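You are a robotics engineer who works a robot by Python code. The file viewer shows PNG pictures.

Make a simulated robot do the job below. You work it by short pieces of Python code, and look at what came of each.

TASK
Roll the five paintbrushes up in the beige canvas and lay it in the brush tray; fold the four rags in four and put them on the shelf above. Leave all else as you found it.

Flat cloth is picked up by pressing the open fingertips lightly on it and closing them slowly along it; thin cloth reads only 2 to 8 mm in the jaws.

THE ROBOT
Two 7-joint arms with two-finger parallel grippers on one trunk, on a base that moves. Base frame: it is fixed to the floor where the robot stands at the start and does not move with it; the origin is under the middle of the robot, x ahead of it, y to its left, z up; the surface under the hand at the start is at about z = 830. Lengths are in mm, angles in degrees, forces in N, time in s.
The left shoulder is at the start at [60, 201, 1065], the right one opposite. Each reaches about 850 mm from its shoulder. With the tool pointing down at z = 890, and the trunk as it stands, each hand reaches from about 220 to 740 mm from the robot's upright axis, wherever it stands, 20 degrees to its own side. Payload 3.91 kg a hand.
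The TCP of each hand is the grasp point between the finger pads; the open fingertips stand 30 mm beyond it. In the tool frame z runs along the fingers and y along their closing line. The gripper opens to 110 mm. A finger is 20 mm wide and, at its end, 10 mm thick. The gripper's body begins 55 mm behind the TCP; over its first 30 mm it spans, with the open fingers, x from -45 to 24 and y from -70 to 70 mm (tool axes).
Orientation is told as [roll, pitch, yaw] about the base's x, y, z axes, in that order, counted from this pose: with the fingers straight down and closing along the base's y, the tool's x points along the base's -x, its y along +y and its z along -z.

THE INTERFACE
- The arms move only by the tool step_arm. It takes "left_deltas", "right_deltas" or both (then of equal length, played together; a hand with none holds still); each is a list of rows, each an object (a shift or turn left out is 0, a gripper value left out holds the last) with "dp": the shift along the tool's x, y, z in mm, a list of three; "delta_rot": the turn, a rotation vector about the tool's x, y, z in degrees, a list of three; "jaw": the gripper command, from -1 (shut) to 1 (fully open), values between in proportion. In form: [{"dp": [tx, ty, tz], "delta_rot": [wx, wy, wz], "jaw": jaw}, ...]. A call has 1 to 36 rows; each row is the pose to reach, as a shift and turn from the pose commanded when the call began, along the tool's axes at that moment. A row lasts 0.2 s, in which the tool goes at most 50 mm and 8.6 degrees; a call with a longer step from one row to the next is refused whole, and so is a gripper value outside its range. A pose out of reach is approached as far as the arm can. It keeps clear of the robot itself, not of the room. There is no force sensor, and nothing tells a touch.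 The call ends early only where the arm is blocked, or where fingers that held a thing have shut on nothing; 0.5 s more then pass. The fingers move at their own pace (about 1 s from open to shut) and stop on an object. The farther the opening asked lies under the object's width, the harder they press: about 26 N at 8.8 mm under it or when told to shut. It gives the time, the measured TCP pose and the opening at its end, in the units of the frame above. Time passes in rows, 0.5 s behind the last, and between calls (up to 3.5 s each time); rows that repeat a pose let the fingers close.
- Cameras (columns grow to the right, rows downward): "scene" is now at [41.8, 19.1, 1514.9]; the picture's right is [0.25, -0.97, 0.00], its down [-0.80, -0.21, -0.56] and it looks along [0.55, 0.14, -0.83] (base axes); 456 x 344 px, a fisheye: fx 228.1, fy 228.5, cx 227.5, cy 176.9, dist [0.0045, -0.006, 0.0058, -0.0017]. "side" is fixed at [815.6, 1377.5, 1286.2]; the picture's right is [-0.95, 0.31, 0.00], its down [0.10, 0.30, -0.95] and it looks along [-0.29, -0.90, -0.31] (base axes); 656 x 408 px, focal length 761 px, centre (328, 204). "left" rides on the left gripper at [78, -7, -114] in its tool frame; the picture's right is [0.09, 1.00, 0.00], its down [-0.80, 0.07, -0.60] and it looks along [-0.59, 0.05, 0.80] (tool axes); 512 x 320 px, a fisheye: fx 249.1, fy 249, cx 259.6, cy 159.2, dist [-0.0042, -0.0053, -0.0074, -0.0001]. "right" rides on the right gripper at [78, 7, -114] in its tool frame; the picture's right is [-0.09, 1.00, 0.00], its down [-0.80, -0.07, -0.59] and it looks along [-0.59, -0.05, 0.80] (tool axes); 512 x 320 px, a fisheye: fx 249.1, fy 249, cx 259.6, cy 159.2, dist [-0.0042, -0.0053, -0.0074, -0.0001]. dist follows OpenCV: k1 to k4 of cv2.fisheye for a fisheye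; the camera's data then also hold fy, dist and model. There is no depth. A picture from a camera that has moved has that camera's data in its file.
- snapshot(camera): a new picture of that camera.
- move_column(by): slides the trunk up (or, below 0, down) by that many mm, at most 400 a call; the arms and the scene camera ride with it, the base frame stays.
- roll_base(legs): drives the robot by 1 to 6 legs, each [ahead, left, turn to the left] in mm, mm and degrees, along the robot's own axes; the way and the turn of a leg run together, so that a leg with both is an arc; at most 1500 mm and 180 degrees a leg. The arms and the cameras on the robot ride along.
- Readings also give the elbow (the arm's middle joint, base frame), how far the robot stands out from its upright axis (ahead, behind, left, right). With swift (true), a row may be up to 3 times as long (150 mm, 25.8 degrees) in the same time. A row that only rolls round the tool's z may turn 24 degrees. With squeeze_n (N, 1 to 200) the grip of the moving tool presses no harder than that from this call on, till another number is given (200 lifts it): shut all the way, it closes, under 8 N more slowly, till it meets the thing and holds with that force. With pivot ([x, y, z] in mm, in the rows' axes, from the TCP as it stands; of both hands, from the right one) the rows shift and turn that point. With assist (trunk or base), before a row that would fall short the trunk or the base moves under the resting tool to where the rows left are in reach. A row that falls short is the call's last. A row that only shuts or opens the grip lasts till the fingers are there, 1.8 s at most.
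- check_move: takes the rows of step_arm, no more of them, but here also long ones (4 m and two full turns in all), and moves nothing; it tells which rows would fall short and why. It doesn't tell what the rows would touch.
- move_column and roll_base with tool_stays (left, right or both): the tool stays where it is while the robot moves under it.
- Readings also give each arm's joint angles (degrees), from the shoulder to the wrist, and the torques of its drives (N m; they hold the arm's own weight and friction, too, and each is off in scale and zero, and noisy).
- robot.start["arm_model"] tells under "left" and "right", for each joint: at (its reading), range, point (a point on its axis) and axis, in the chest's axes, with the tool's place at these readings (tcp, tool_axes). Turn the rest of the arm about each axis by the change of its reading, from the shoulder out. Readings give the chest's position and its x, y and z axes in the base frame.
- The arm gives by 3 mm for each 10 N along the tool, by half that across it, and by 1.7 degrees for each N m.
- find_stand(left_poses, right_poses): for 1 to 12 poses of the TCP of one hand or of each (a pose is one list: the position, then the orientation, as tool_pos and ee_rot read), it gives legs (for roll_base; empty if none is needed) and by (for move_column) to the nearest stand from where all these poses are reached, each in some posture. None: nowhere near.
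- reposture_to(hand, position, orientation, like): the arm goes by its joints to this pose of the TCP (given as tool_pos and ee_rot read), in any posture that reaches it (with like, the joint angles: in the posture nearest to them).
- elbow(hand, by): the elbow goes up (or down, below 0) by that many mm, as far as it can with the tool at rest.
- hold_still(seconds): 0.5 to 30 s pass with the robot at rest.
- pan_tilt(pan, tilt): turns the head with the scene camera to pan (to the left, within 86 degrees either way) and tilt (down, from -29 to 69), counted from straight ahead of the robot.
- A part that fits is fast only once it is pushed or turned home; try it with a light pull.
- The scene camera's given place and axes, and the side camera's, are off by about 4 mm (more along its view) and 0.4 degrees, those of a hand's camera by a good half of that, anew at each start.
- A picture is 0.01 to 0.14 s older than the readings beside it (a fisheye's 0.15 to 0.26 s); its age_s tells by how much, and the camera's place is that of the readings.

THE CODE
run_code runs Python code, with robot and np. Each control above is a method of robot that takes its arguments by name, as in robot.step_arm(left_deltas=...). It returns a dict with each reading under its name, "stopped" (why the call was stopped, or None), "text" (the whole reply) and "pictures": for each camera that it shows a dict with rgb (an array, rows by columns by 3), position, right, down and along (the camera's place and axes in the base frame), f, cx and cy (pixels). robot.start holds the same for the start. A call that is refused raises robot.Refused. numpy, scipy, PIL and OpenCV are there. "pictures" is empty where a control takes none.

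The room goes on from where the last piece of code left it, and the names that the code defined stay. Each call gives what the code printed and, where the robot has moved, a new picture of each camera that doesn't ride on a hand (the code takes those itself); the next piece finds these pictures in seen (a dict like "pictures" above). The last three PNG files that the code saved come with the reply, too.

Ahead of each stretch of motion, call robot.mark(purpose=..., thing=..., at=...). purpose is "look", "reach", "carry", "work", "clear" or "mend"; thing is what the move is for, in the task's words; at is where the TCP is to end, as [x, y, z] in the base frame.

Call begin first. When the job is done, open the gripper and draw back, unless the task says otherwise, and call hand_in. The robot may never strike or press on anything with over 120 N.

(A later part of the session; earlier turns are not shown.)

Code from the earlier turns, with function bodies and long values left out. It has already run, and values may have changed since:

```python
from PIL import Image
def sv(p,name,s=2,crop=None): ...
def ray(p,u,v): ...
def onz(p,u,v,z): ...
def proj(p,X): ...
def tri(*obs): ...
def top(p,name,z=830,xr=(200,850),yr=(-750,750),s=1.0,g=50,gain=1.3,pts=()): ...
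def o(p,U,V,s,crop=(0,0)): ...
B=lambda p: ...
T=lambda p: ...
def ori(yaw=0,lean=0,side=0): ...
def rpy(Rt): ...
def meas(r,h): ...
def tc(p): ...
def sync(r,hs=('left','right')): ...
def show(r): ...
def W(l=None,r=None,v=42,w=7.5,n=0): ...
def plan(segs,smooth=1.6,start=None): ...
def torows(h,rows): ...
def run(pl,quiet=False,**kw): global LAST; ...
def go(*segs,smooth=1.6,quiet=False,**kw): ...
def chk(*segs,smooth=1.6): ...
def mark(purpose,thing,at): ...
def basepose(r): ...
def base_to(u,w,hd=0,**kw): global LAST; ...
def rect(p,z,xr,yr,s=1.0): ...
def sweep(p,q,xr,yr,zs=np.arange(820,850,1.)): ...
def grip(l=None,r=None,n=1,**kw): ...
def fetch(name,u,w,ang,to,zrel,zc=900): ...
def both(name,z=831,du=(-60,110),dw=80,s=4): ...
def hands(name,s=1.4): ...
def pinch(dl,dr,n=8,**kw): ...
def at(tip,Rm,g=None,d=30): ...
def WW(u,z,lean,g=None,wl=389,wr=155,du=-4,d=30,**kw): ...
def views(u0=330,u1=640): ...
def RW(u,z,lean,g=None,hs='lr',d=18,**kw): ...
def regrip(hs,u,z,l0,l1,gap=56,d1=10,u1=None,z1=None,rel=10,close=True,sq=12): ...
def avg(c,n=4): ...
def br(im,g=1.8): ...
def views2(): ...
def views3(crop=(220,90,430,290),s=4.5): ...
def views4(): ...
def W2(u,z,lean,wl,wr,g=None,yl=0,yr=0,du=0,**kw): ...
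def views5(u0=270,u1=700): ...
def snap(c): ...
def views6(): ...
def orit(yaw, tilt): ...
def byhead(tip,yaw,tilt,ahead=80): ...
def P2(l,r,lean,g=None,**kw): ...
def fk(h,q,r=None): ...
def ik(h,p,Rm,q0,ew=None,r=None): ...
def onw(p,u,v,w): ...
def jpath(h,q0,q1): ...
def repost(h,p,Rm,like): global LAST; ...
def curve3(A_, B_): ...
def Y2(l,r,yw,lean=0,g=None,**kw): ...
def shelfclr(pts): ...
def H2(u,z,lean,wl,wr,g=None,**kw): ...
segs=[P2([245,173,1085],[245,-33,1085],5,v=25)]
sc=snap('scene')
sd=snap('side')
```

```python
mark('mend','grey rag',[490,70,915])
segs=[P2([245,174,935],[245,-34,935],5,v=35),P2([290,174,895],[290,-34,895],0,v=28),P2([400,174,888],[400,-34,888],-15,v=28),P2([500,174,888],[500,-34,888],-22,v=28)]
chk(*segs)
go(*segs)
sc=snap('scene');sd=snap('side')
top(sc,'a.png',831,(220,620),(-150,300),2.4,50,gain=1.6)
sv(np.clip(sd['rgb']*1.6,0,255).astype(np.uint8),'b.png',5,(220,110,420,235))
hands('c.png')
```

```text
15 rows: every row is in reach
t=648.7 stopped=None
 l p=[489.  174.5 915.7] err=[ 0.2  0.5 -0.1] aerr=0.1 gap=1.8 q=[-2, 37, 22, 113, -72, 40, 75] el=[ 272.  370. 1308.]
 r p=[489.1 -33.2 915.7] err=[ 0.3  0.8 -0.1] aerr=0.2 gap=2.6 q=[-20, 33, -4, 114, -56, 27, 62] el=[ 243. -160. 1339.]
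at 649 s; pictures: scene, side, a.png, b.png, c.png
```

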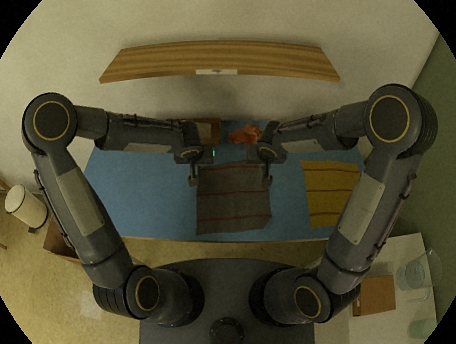

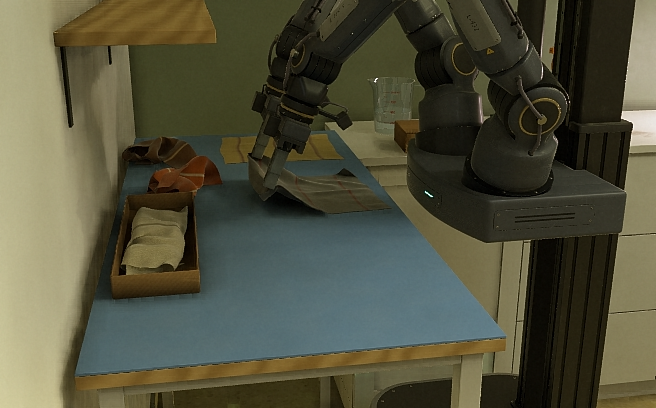

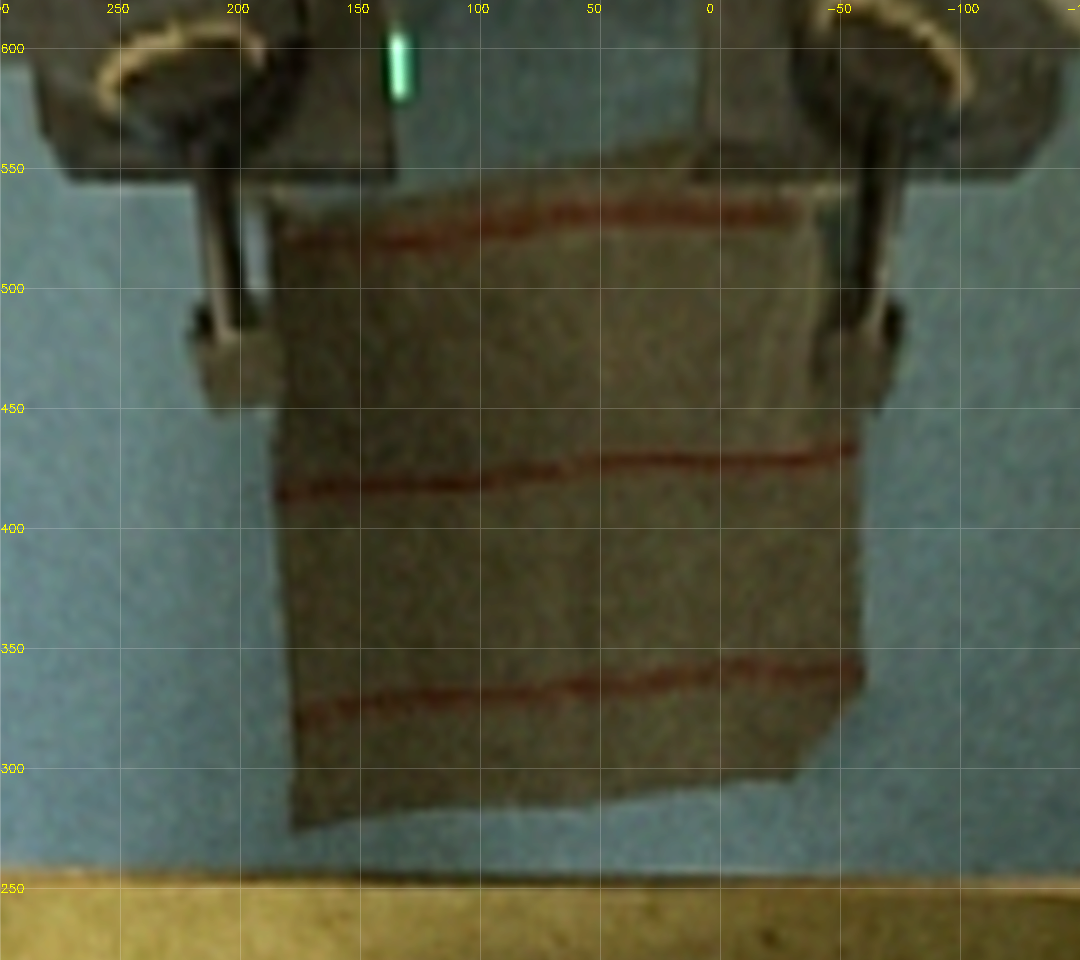

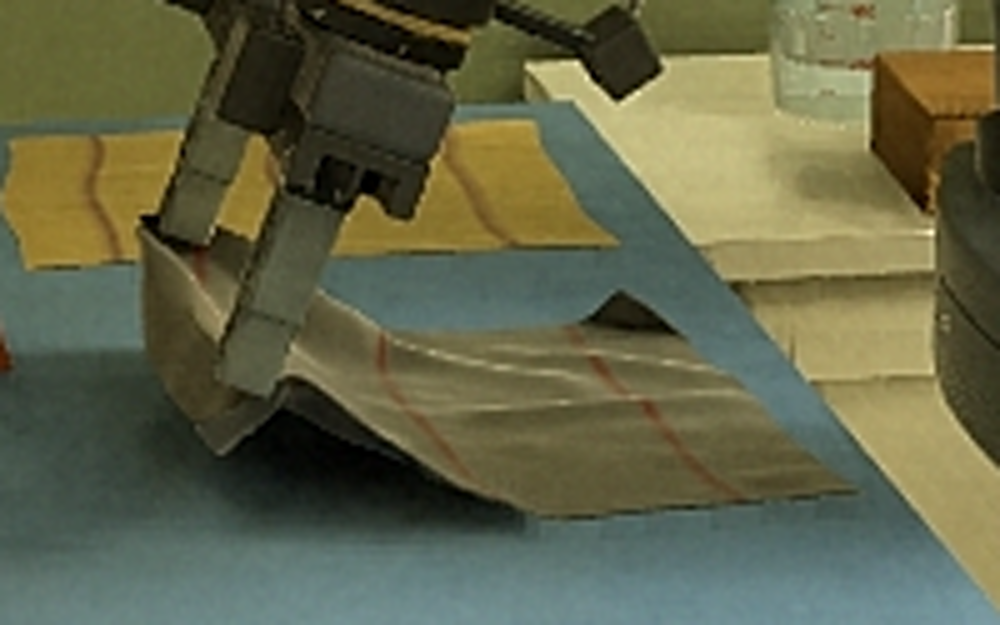

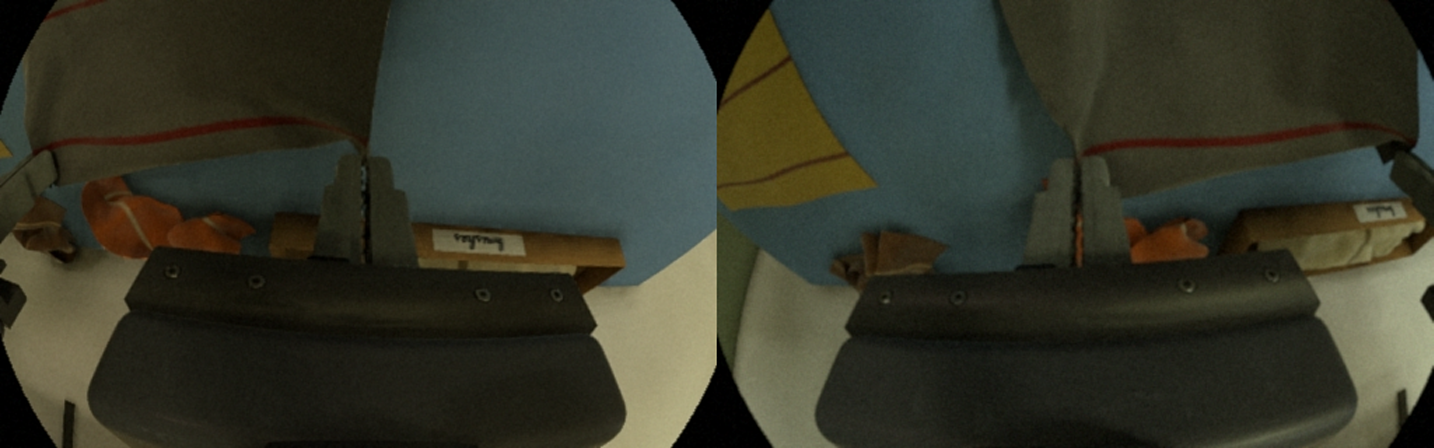

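```python
mark('mend','grey rag',[510,70,865])
segs=[P2([548,174,872],[532,-34,864],-27,v=22),P2([528,174,840],[519,-34,838],-22,v=14)]
go(*segs,smooth=1.0)
sc=snap('scene');sd=snap('side')
top(sc,'a.png',831,(220,620),(-150,300),2.4,50,gain=1.6)
sv(np.clip(sd['rgb']*1.6,0,255).astype(np.uint8),'b.png',5,(200,110,420,235))
hands('c.png')
```

```text
t=650.6 stopped=None
 l p=[516.9 175.  867.7] err=[ 0.2  1.  -0.1] aerr=0.2 gap=1.8 q=[-1, 45, 19, 108, -79, 37, 79] el=[ 310.  358. 1276.]
 r p=[507.4 -33.  865.5] err=[-0.4  1.  -0.3] aerr=0.3 gap=2.6 q=[-21, 42, -10, 111, -63, 19, 69] el=[ 281. -131. 1314.]
at 651 s; pictures: scene, side, a.png, b.png, c.png
```

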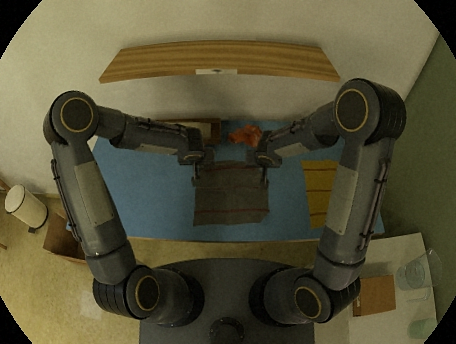

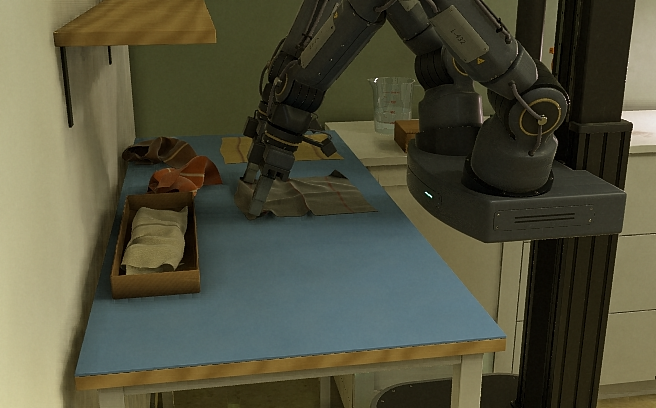

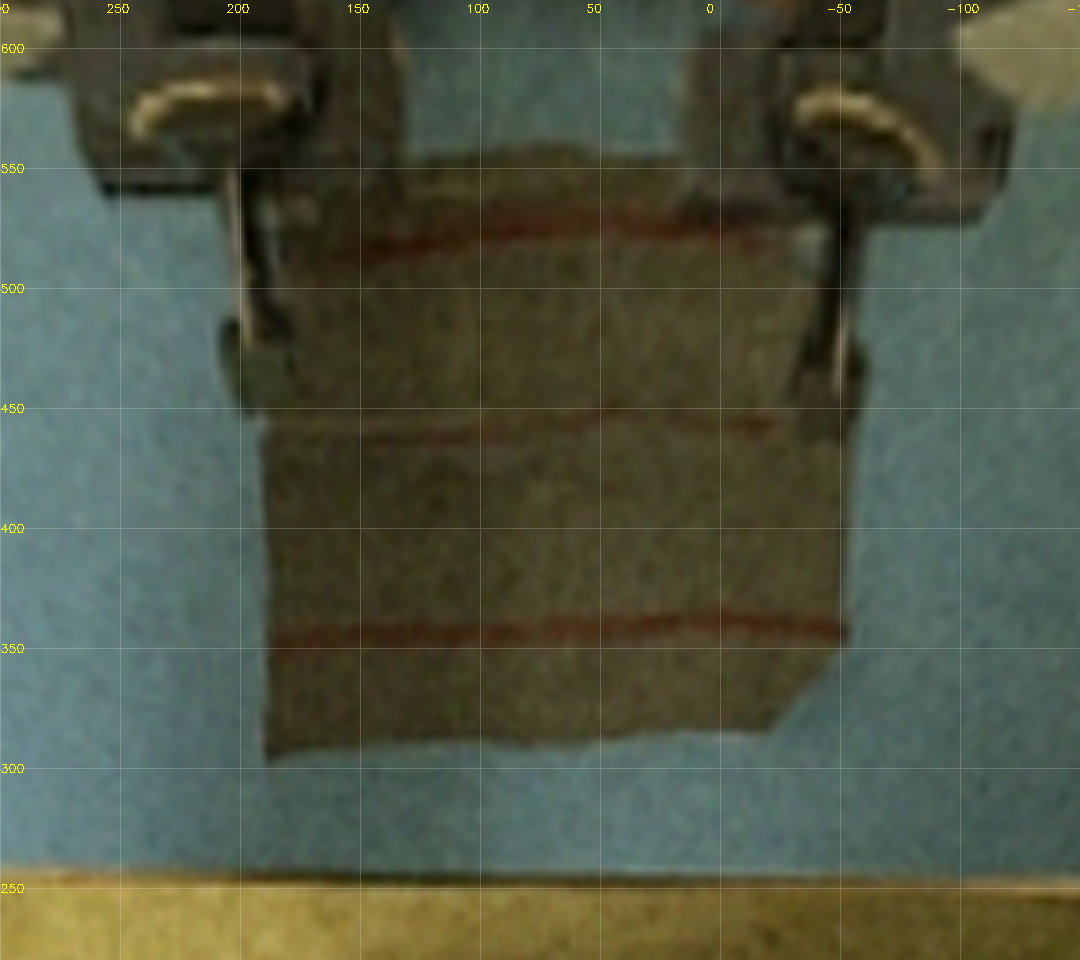

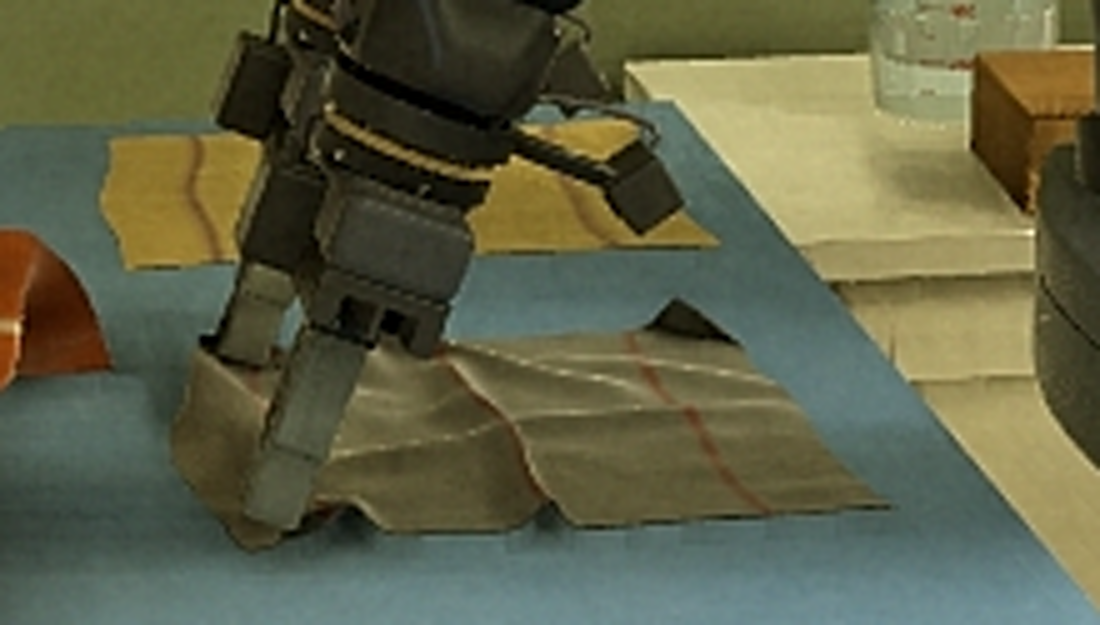

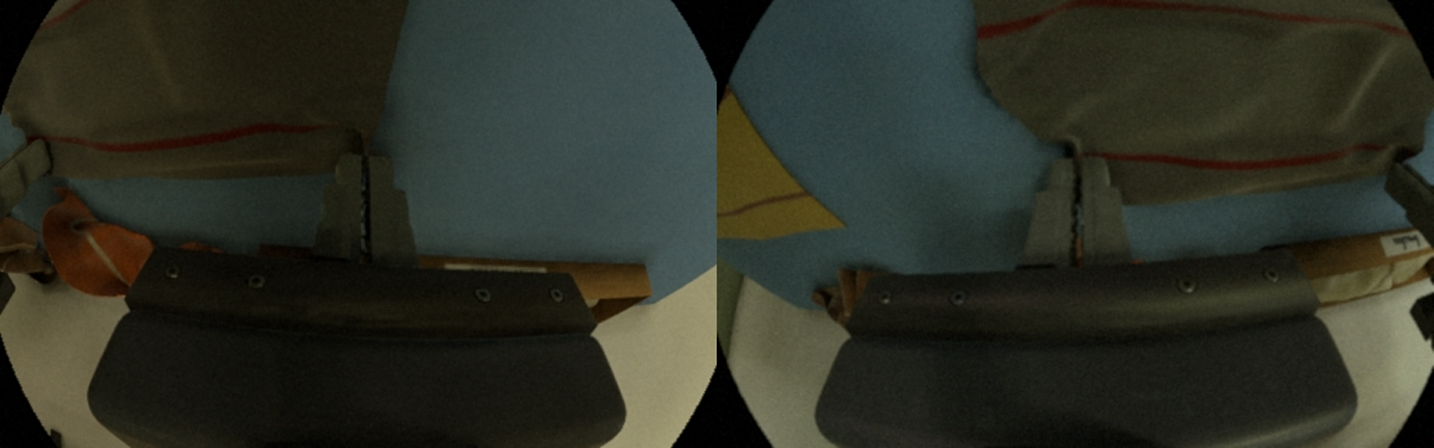

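```python
mark('mend','grey rag',[535,70,860])
go(P2([545,175,835],[528,-35,834],-12,v=14),P2([546,175,831],[528,-35,830],-6,v=10,n=1),smooth=1.0,quiet=True)
mark('clear','grey rag',[500,70,930])
go(W(l=at([546,186,831],ori(0,-6),24),r=at([528,-54,830],ori(0,-6),40),n=5),
   W(l=at([546,186,850],ori(0,-6),28),r=at([528,-54,850],ori(0,-6),44),v=14),
   W(l=at([500,180,905],ori(-35,-3),40),r=at([470,-50,905],ori(35,-3),42)),smooth=1.0)
sc=snap('scene');sd=snap('side')
top(sc,'a.png',831,(220,620),(-150,300),2.4,50,gain=1.6)
sv(np.clip(sd['rgb']*1.6,0,255).astype(np.uint8),'b.png',5,(200,110,420,235))
hands('c.png')
```

```text
t=654.7 stopped=None
 l p=[498.9 180.2 935.1] err=[0.4 0.2 0.1] aerr=0.3 gap=39.0 q=[9, 44, 38, 95, -52, 65, 16] el=[ 303.  401. 1264.]
 r p=[468.1 -49.3 934.6] err=[-0.3  0.7 -0.4] aerr=0.4 gap=43.2 q=[1, 34, 20, 104, -40, 54, 8] el=[ 258. -219. 1313.]
at 655 s; pictures: scene, side, a.png, b.png, c.png
```

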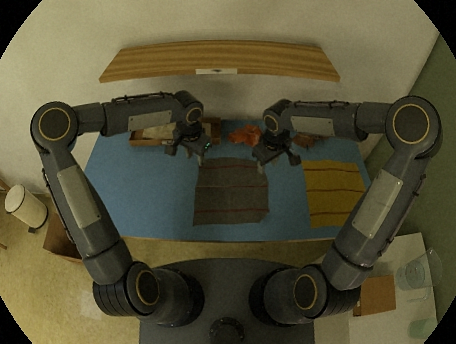

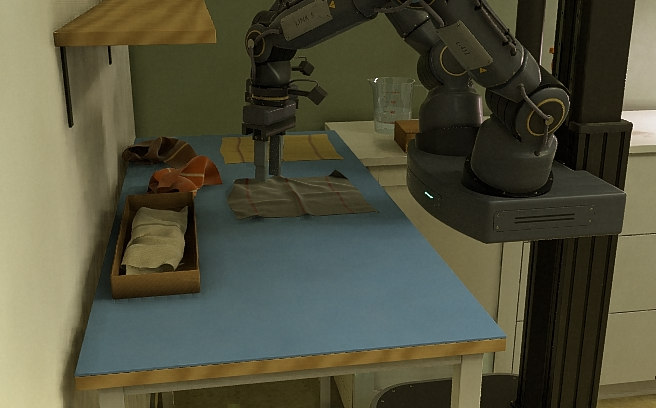

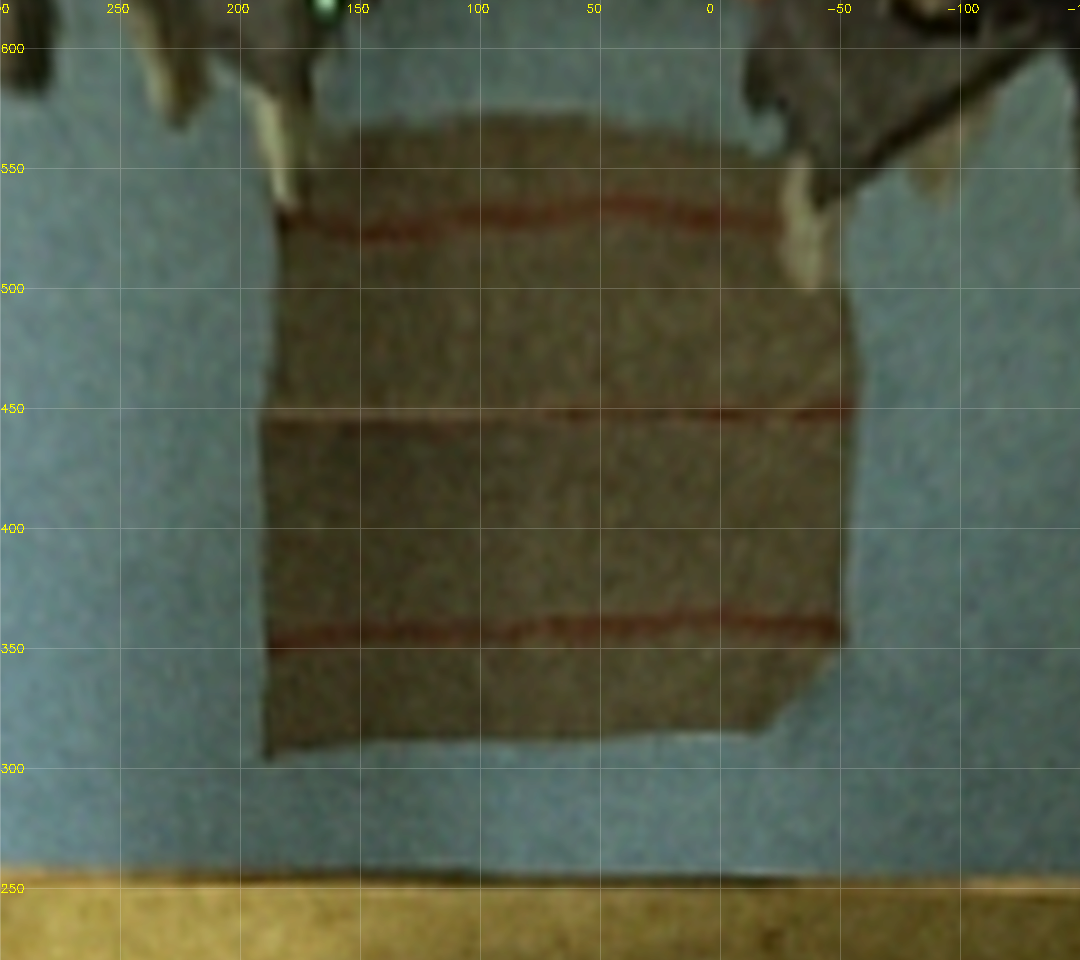

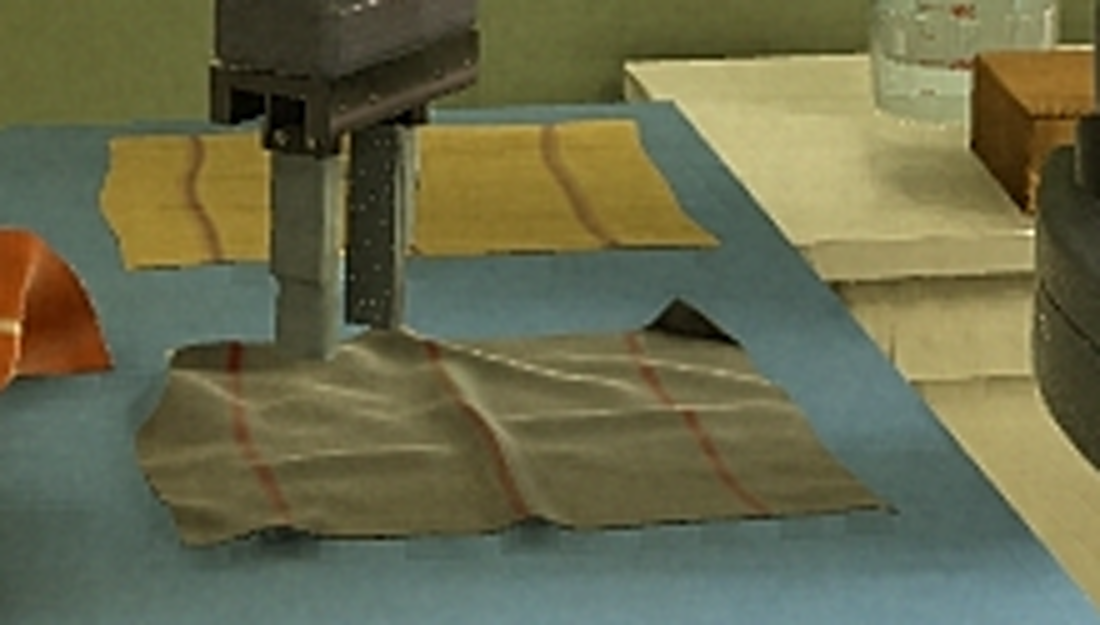

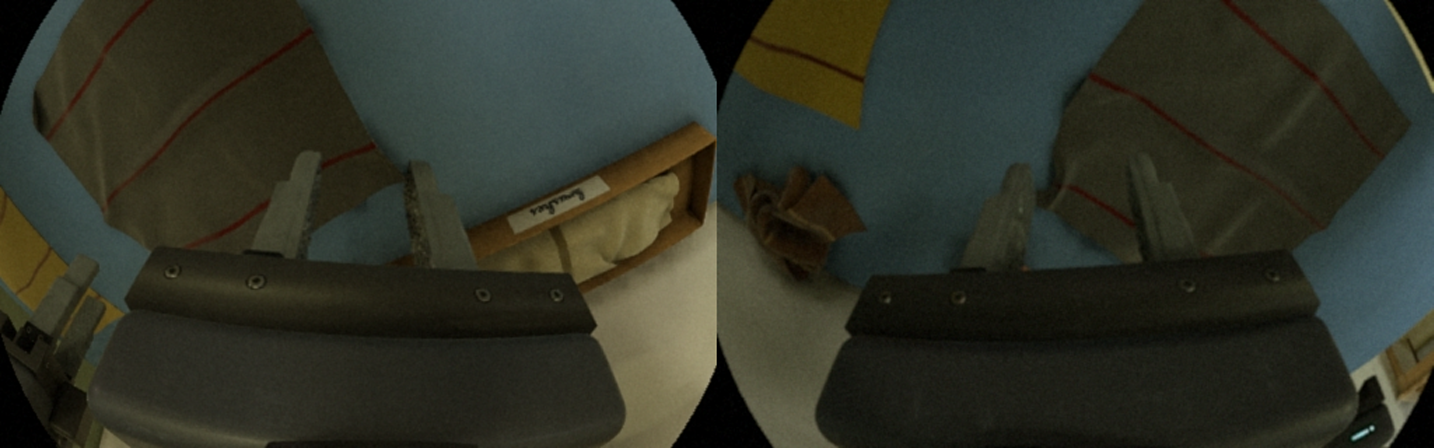

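```python
l_=snap('left');r_=snap('right')
a_=top(l_,None,831,(280,600),(-90,220),2.6,20,gain=1.9);b_=top(r_,None,831,(280,600),(-90,220),2.6,20,gain=1.9)
Image.fromarray(np.hstack([a_,b_])).save('a.png')
sv(np.clip(np.hstack([l_['rgb'][30:190,0:160],r_['rgb'][30:190,180:340]])*2.0,0,255).astype(np.uint8),'b.png',5)
```

```text
at 655 s; pictures: a.png, b.png
```

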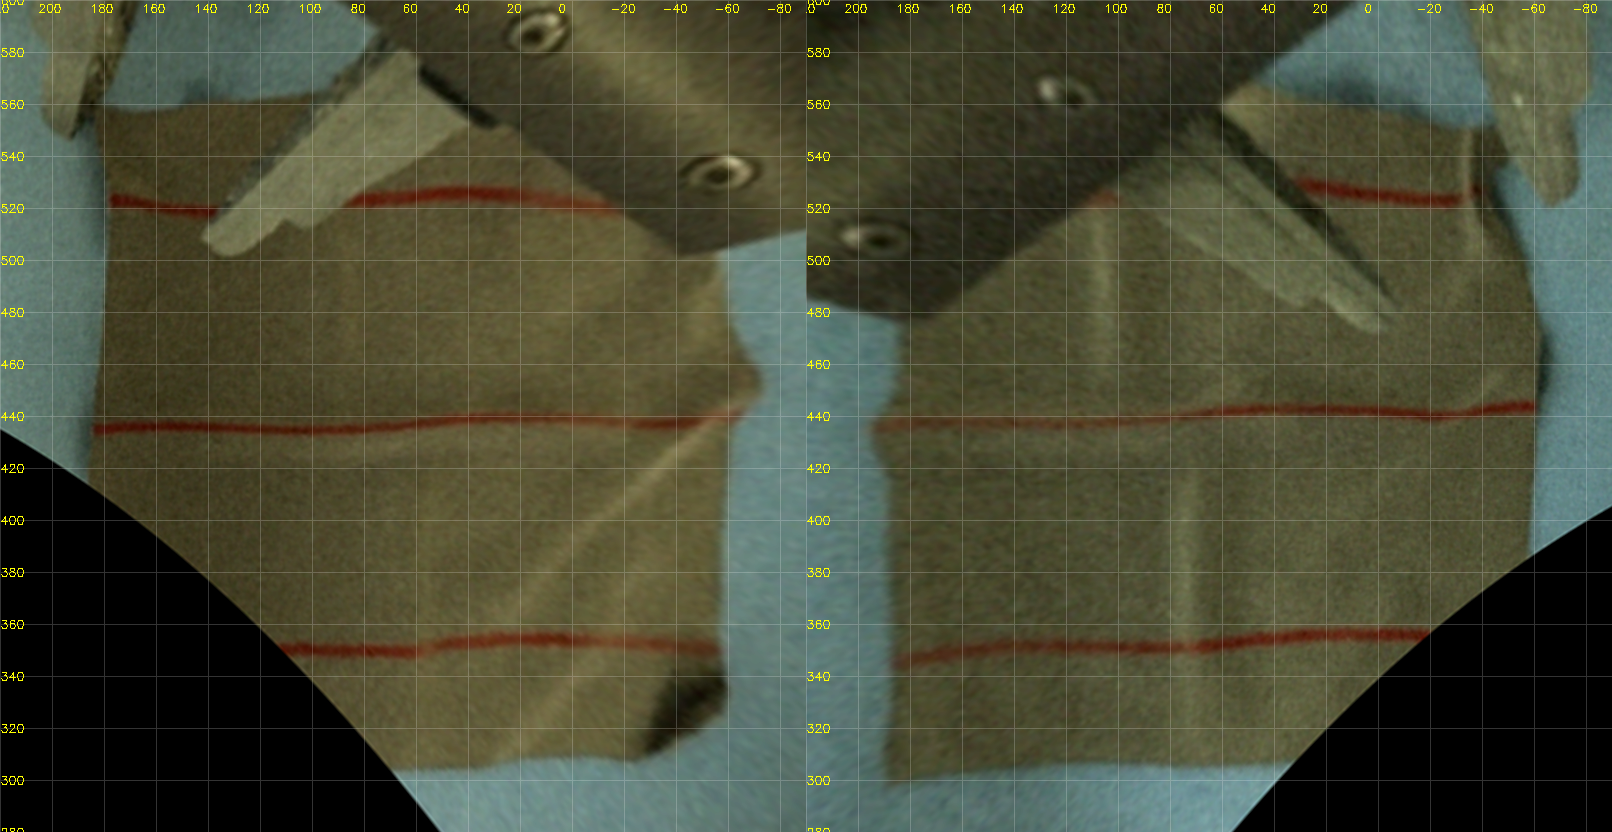

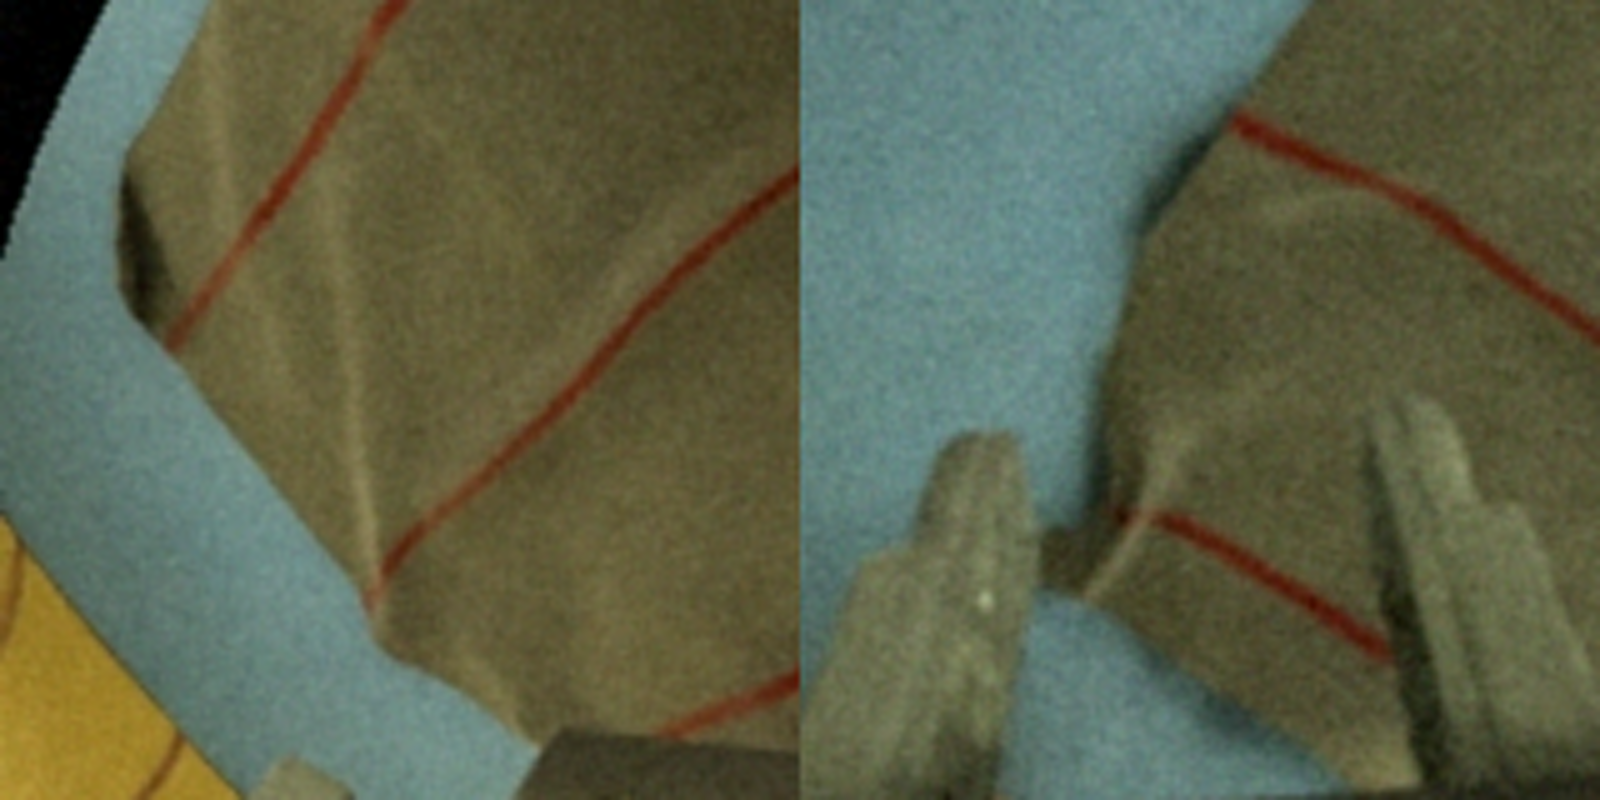

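```python
mark('work','grey rag',[344,-48,860])
Rr=ori(80);off=np.array([26*np.sin(np.radians(80)),-26*np.cos(np.radians(80)),0])
def nf(u,w,z): return at(np.array([u,w,z])+off,Rr,42)
segs=[W(l=at([450,162,880],ori(-90),42),r=nf(366,0,862)),W(r=nf(356,-10,842),v=20),W(r=nf(328,-42,840),v=16),W(r=nf(318,-49,829.5),v=8),W(r=nf(318,-49,829.5),n=2)]
go(*segs,smooth=1.0,quiet=True)
mark('reach','grey rag',[440,-28,859])
go(W(r=nf(322,-48,852),v=20),W(l=at([436,157,850],ori(-90),42),r=at([441,-27,852],ori(90),42),v=35),smooth=1.2)
sc=snap('scene');sd=snap('side')
top(sc,'a.png',831,(220,620),(-150,300),2.4,50,gain=1.6)
sv(np.clip(sd['rgb']*1.6,0,255).astype(np.uint8),'b.png',5,(200,110,420,235))
both('c.png',831,(-100,100),80,4)
```

```text
t=660.1 stopped=None
 l p=[435.9 157.7 880.1] err=[-0.1  0.7  0.1] aerr=0.1 gap=42.1 q=[13, 51, 45, 107, -62, 62, -23] el=[ 325.  413. 1230.]
 r p=[441.  -26.2 882.1] err=[-0.   0.8  0.1] aerr=0.3 gap=42.1 q=[7, 42, 29, 108, -50, 53, -35] el=[ 296. -231. 1277.]
at 660 s; pictures: scene, side, a.png, b.png, c.png
```

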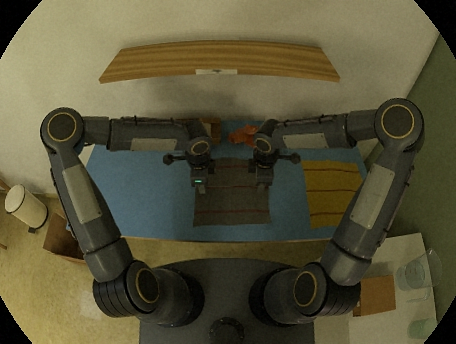

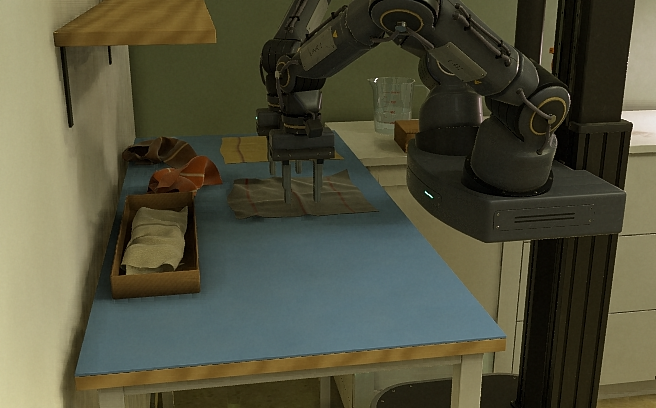

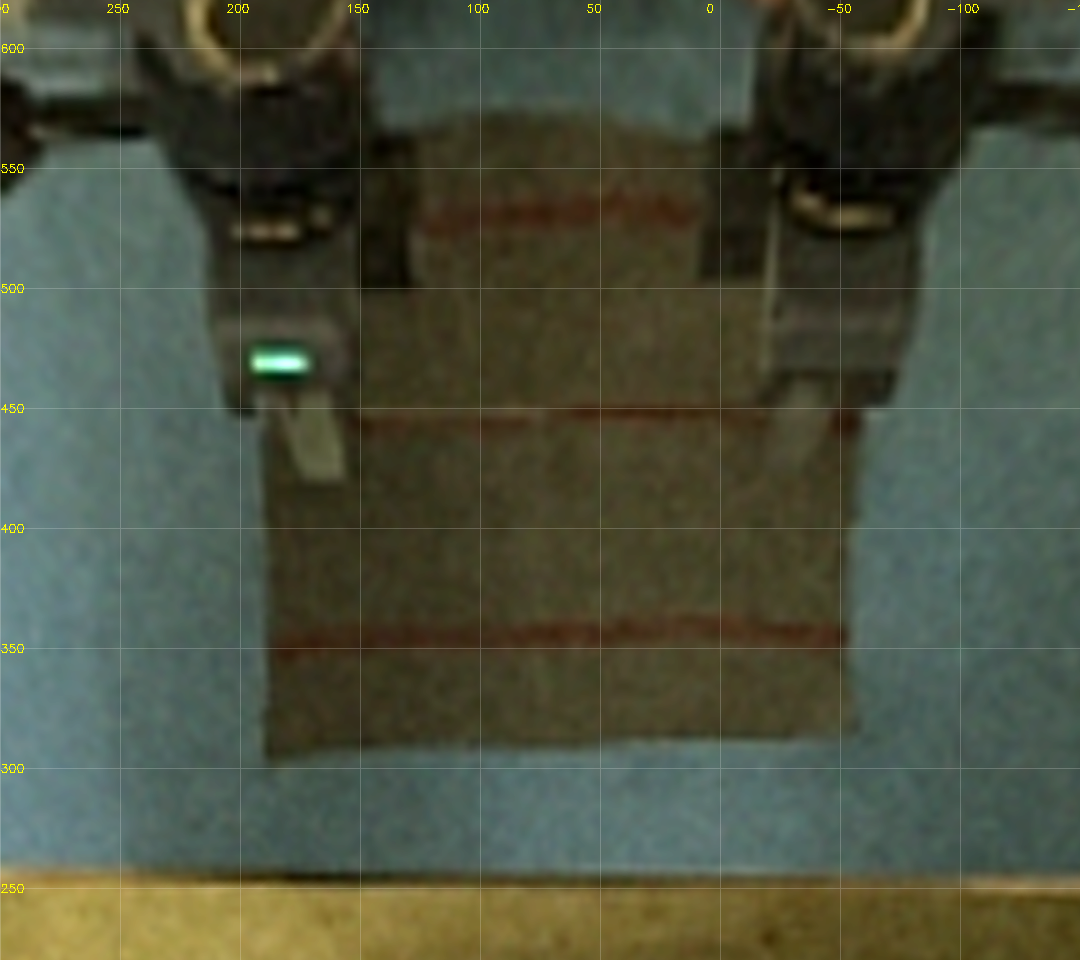

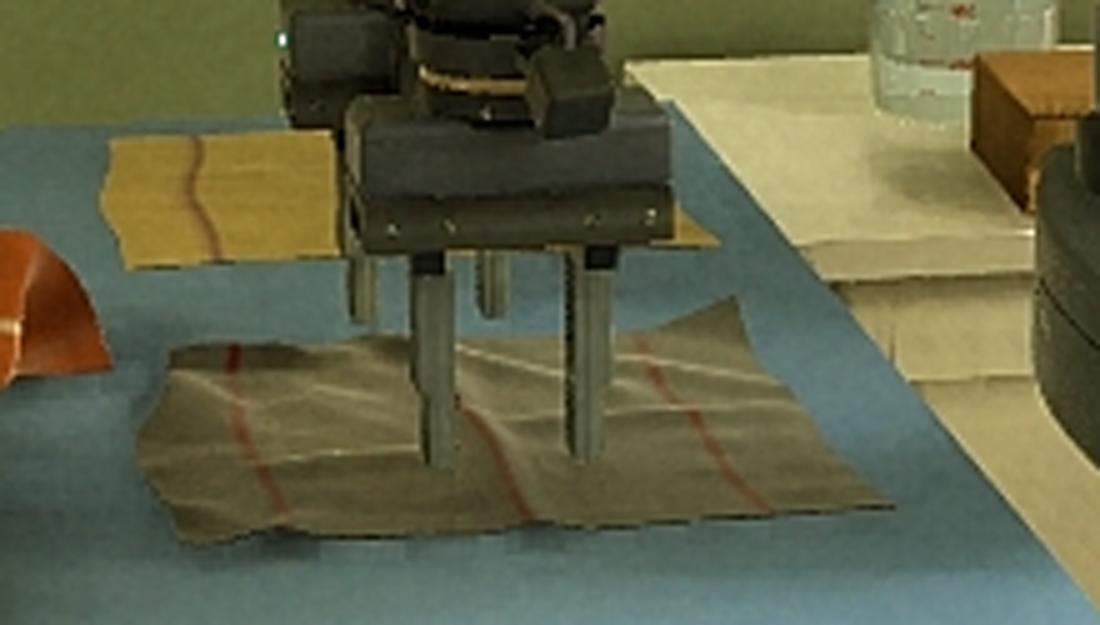

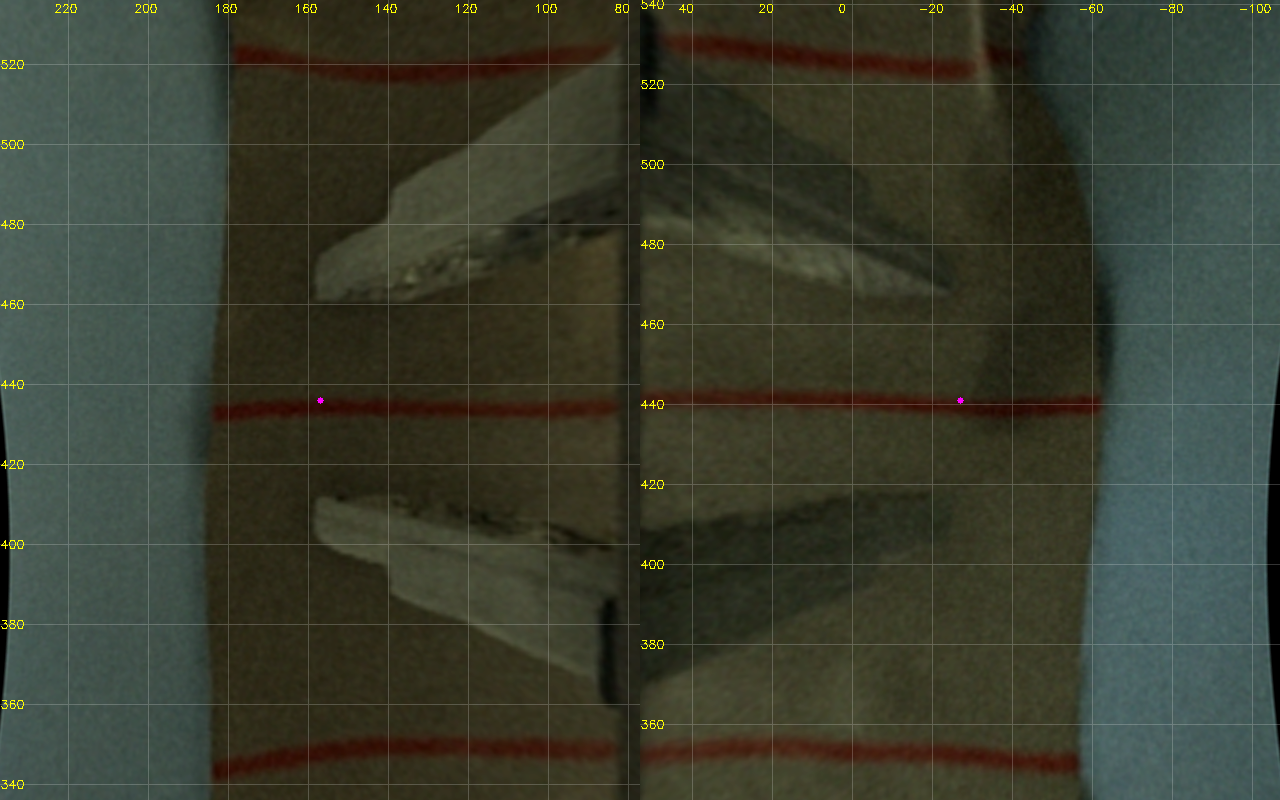

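```python
mark('work','grey rag',[436,65,859])
go(W(l=([434,156,859],ori(-90),42),r=([439,-31,859],ori(90),42),v=14),smooth=1.0,quiet=True)
pinch([0,-3,0],[0,3,0])
hands('c.png')
```

```text
t=669.7 stopped=None
 l p=[434.4 154.2 861.3] err=[0.4 1.2 2.3] aerr=0.4 gap=2.1 q=[12, 53, 42, 108, -65, 60, -21] el=[ 334.  406. 1222.]
 r p=[438.9 -27.4 861.6] err=[-0.1  0.6  2.6] aerr=0.3 gap=7.3 q=[6, 45, 26, 109, -53, 50, -33] el=[ 307. -226. 1268.]
at 670 s; pictures: scene, side, c.png
```

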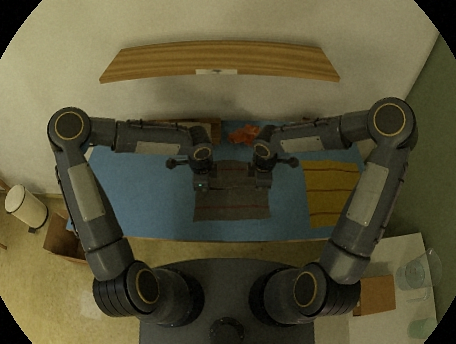

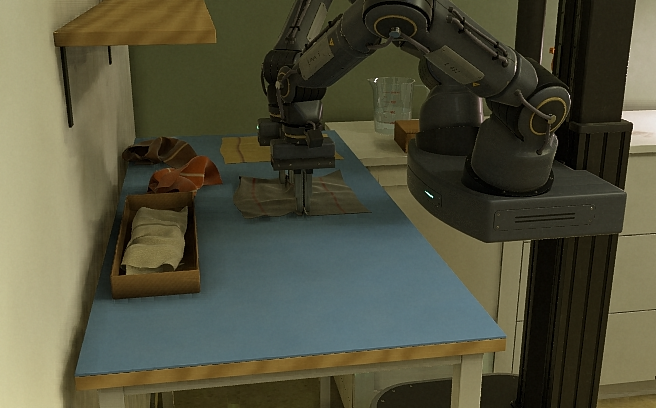

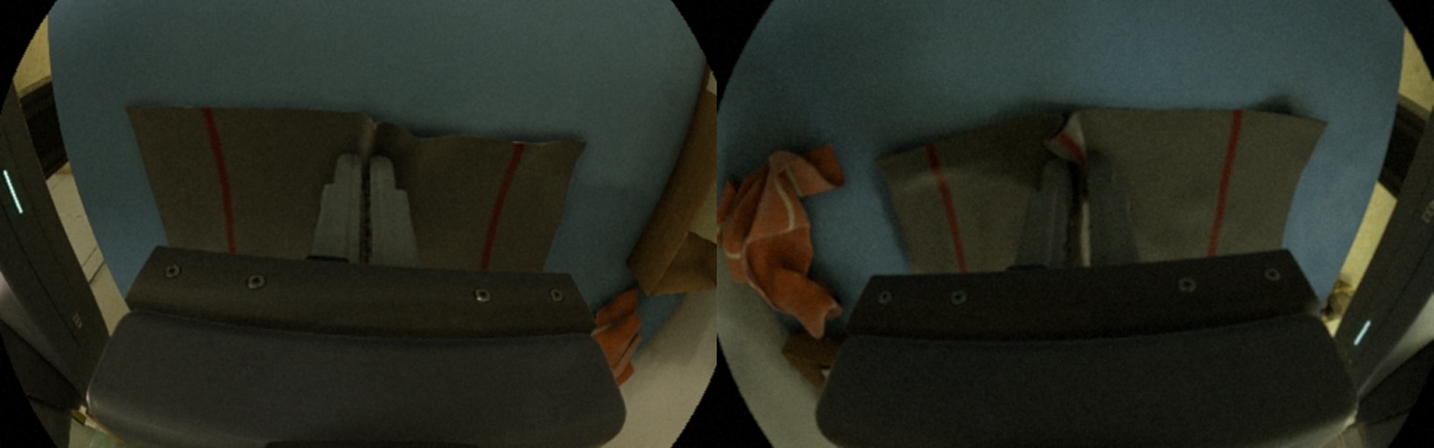

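```python
l_=snap('left');r_=snap('right');sd=snap('side');sc=snap('scene')
sv(np.clip(np.hstack([l_['rgb'][60:200,200:330],r_['rgb'][60:200,190:320]])*2.6,0,255).astype(np.uint8),'a.png',6)
sv(np.clip(sd['rgb']*1.8,0,255).astype(np.uint8),'b.png',7,(225,150,385,230))
r=robot.check_move(left_deltas=[dict(dp=[0,0,0])]);print(r.get('right_finger_gap'))
```

```text
None
at 670 s; pictures: scene, side, a.png, b.png
```

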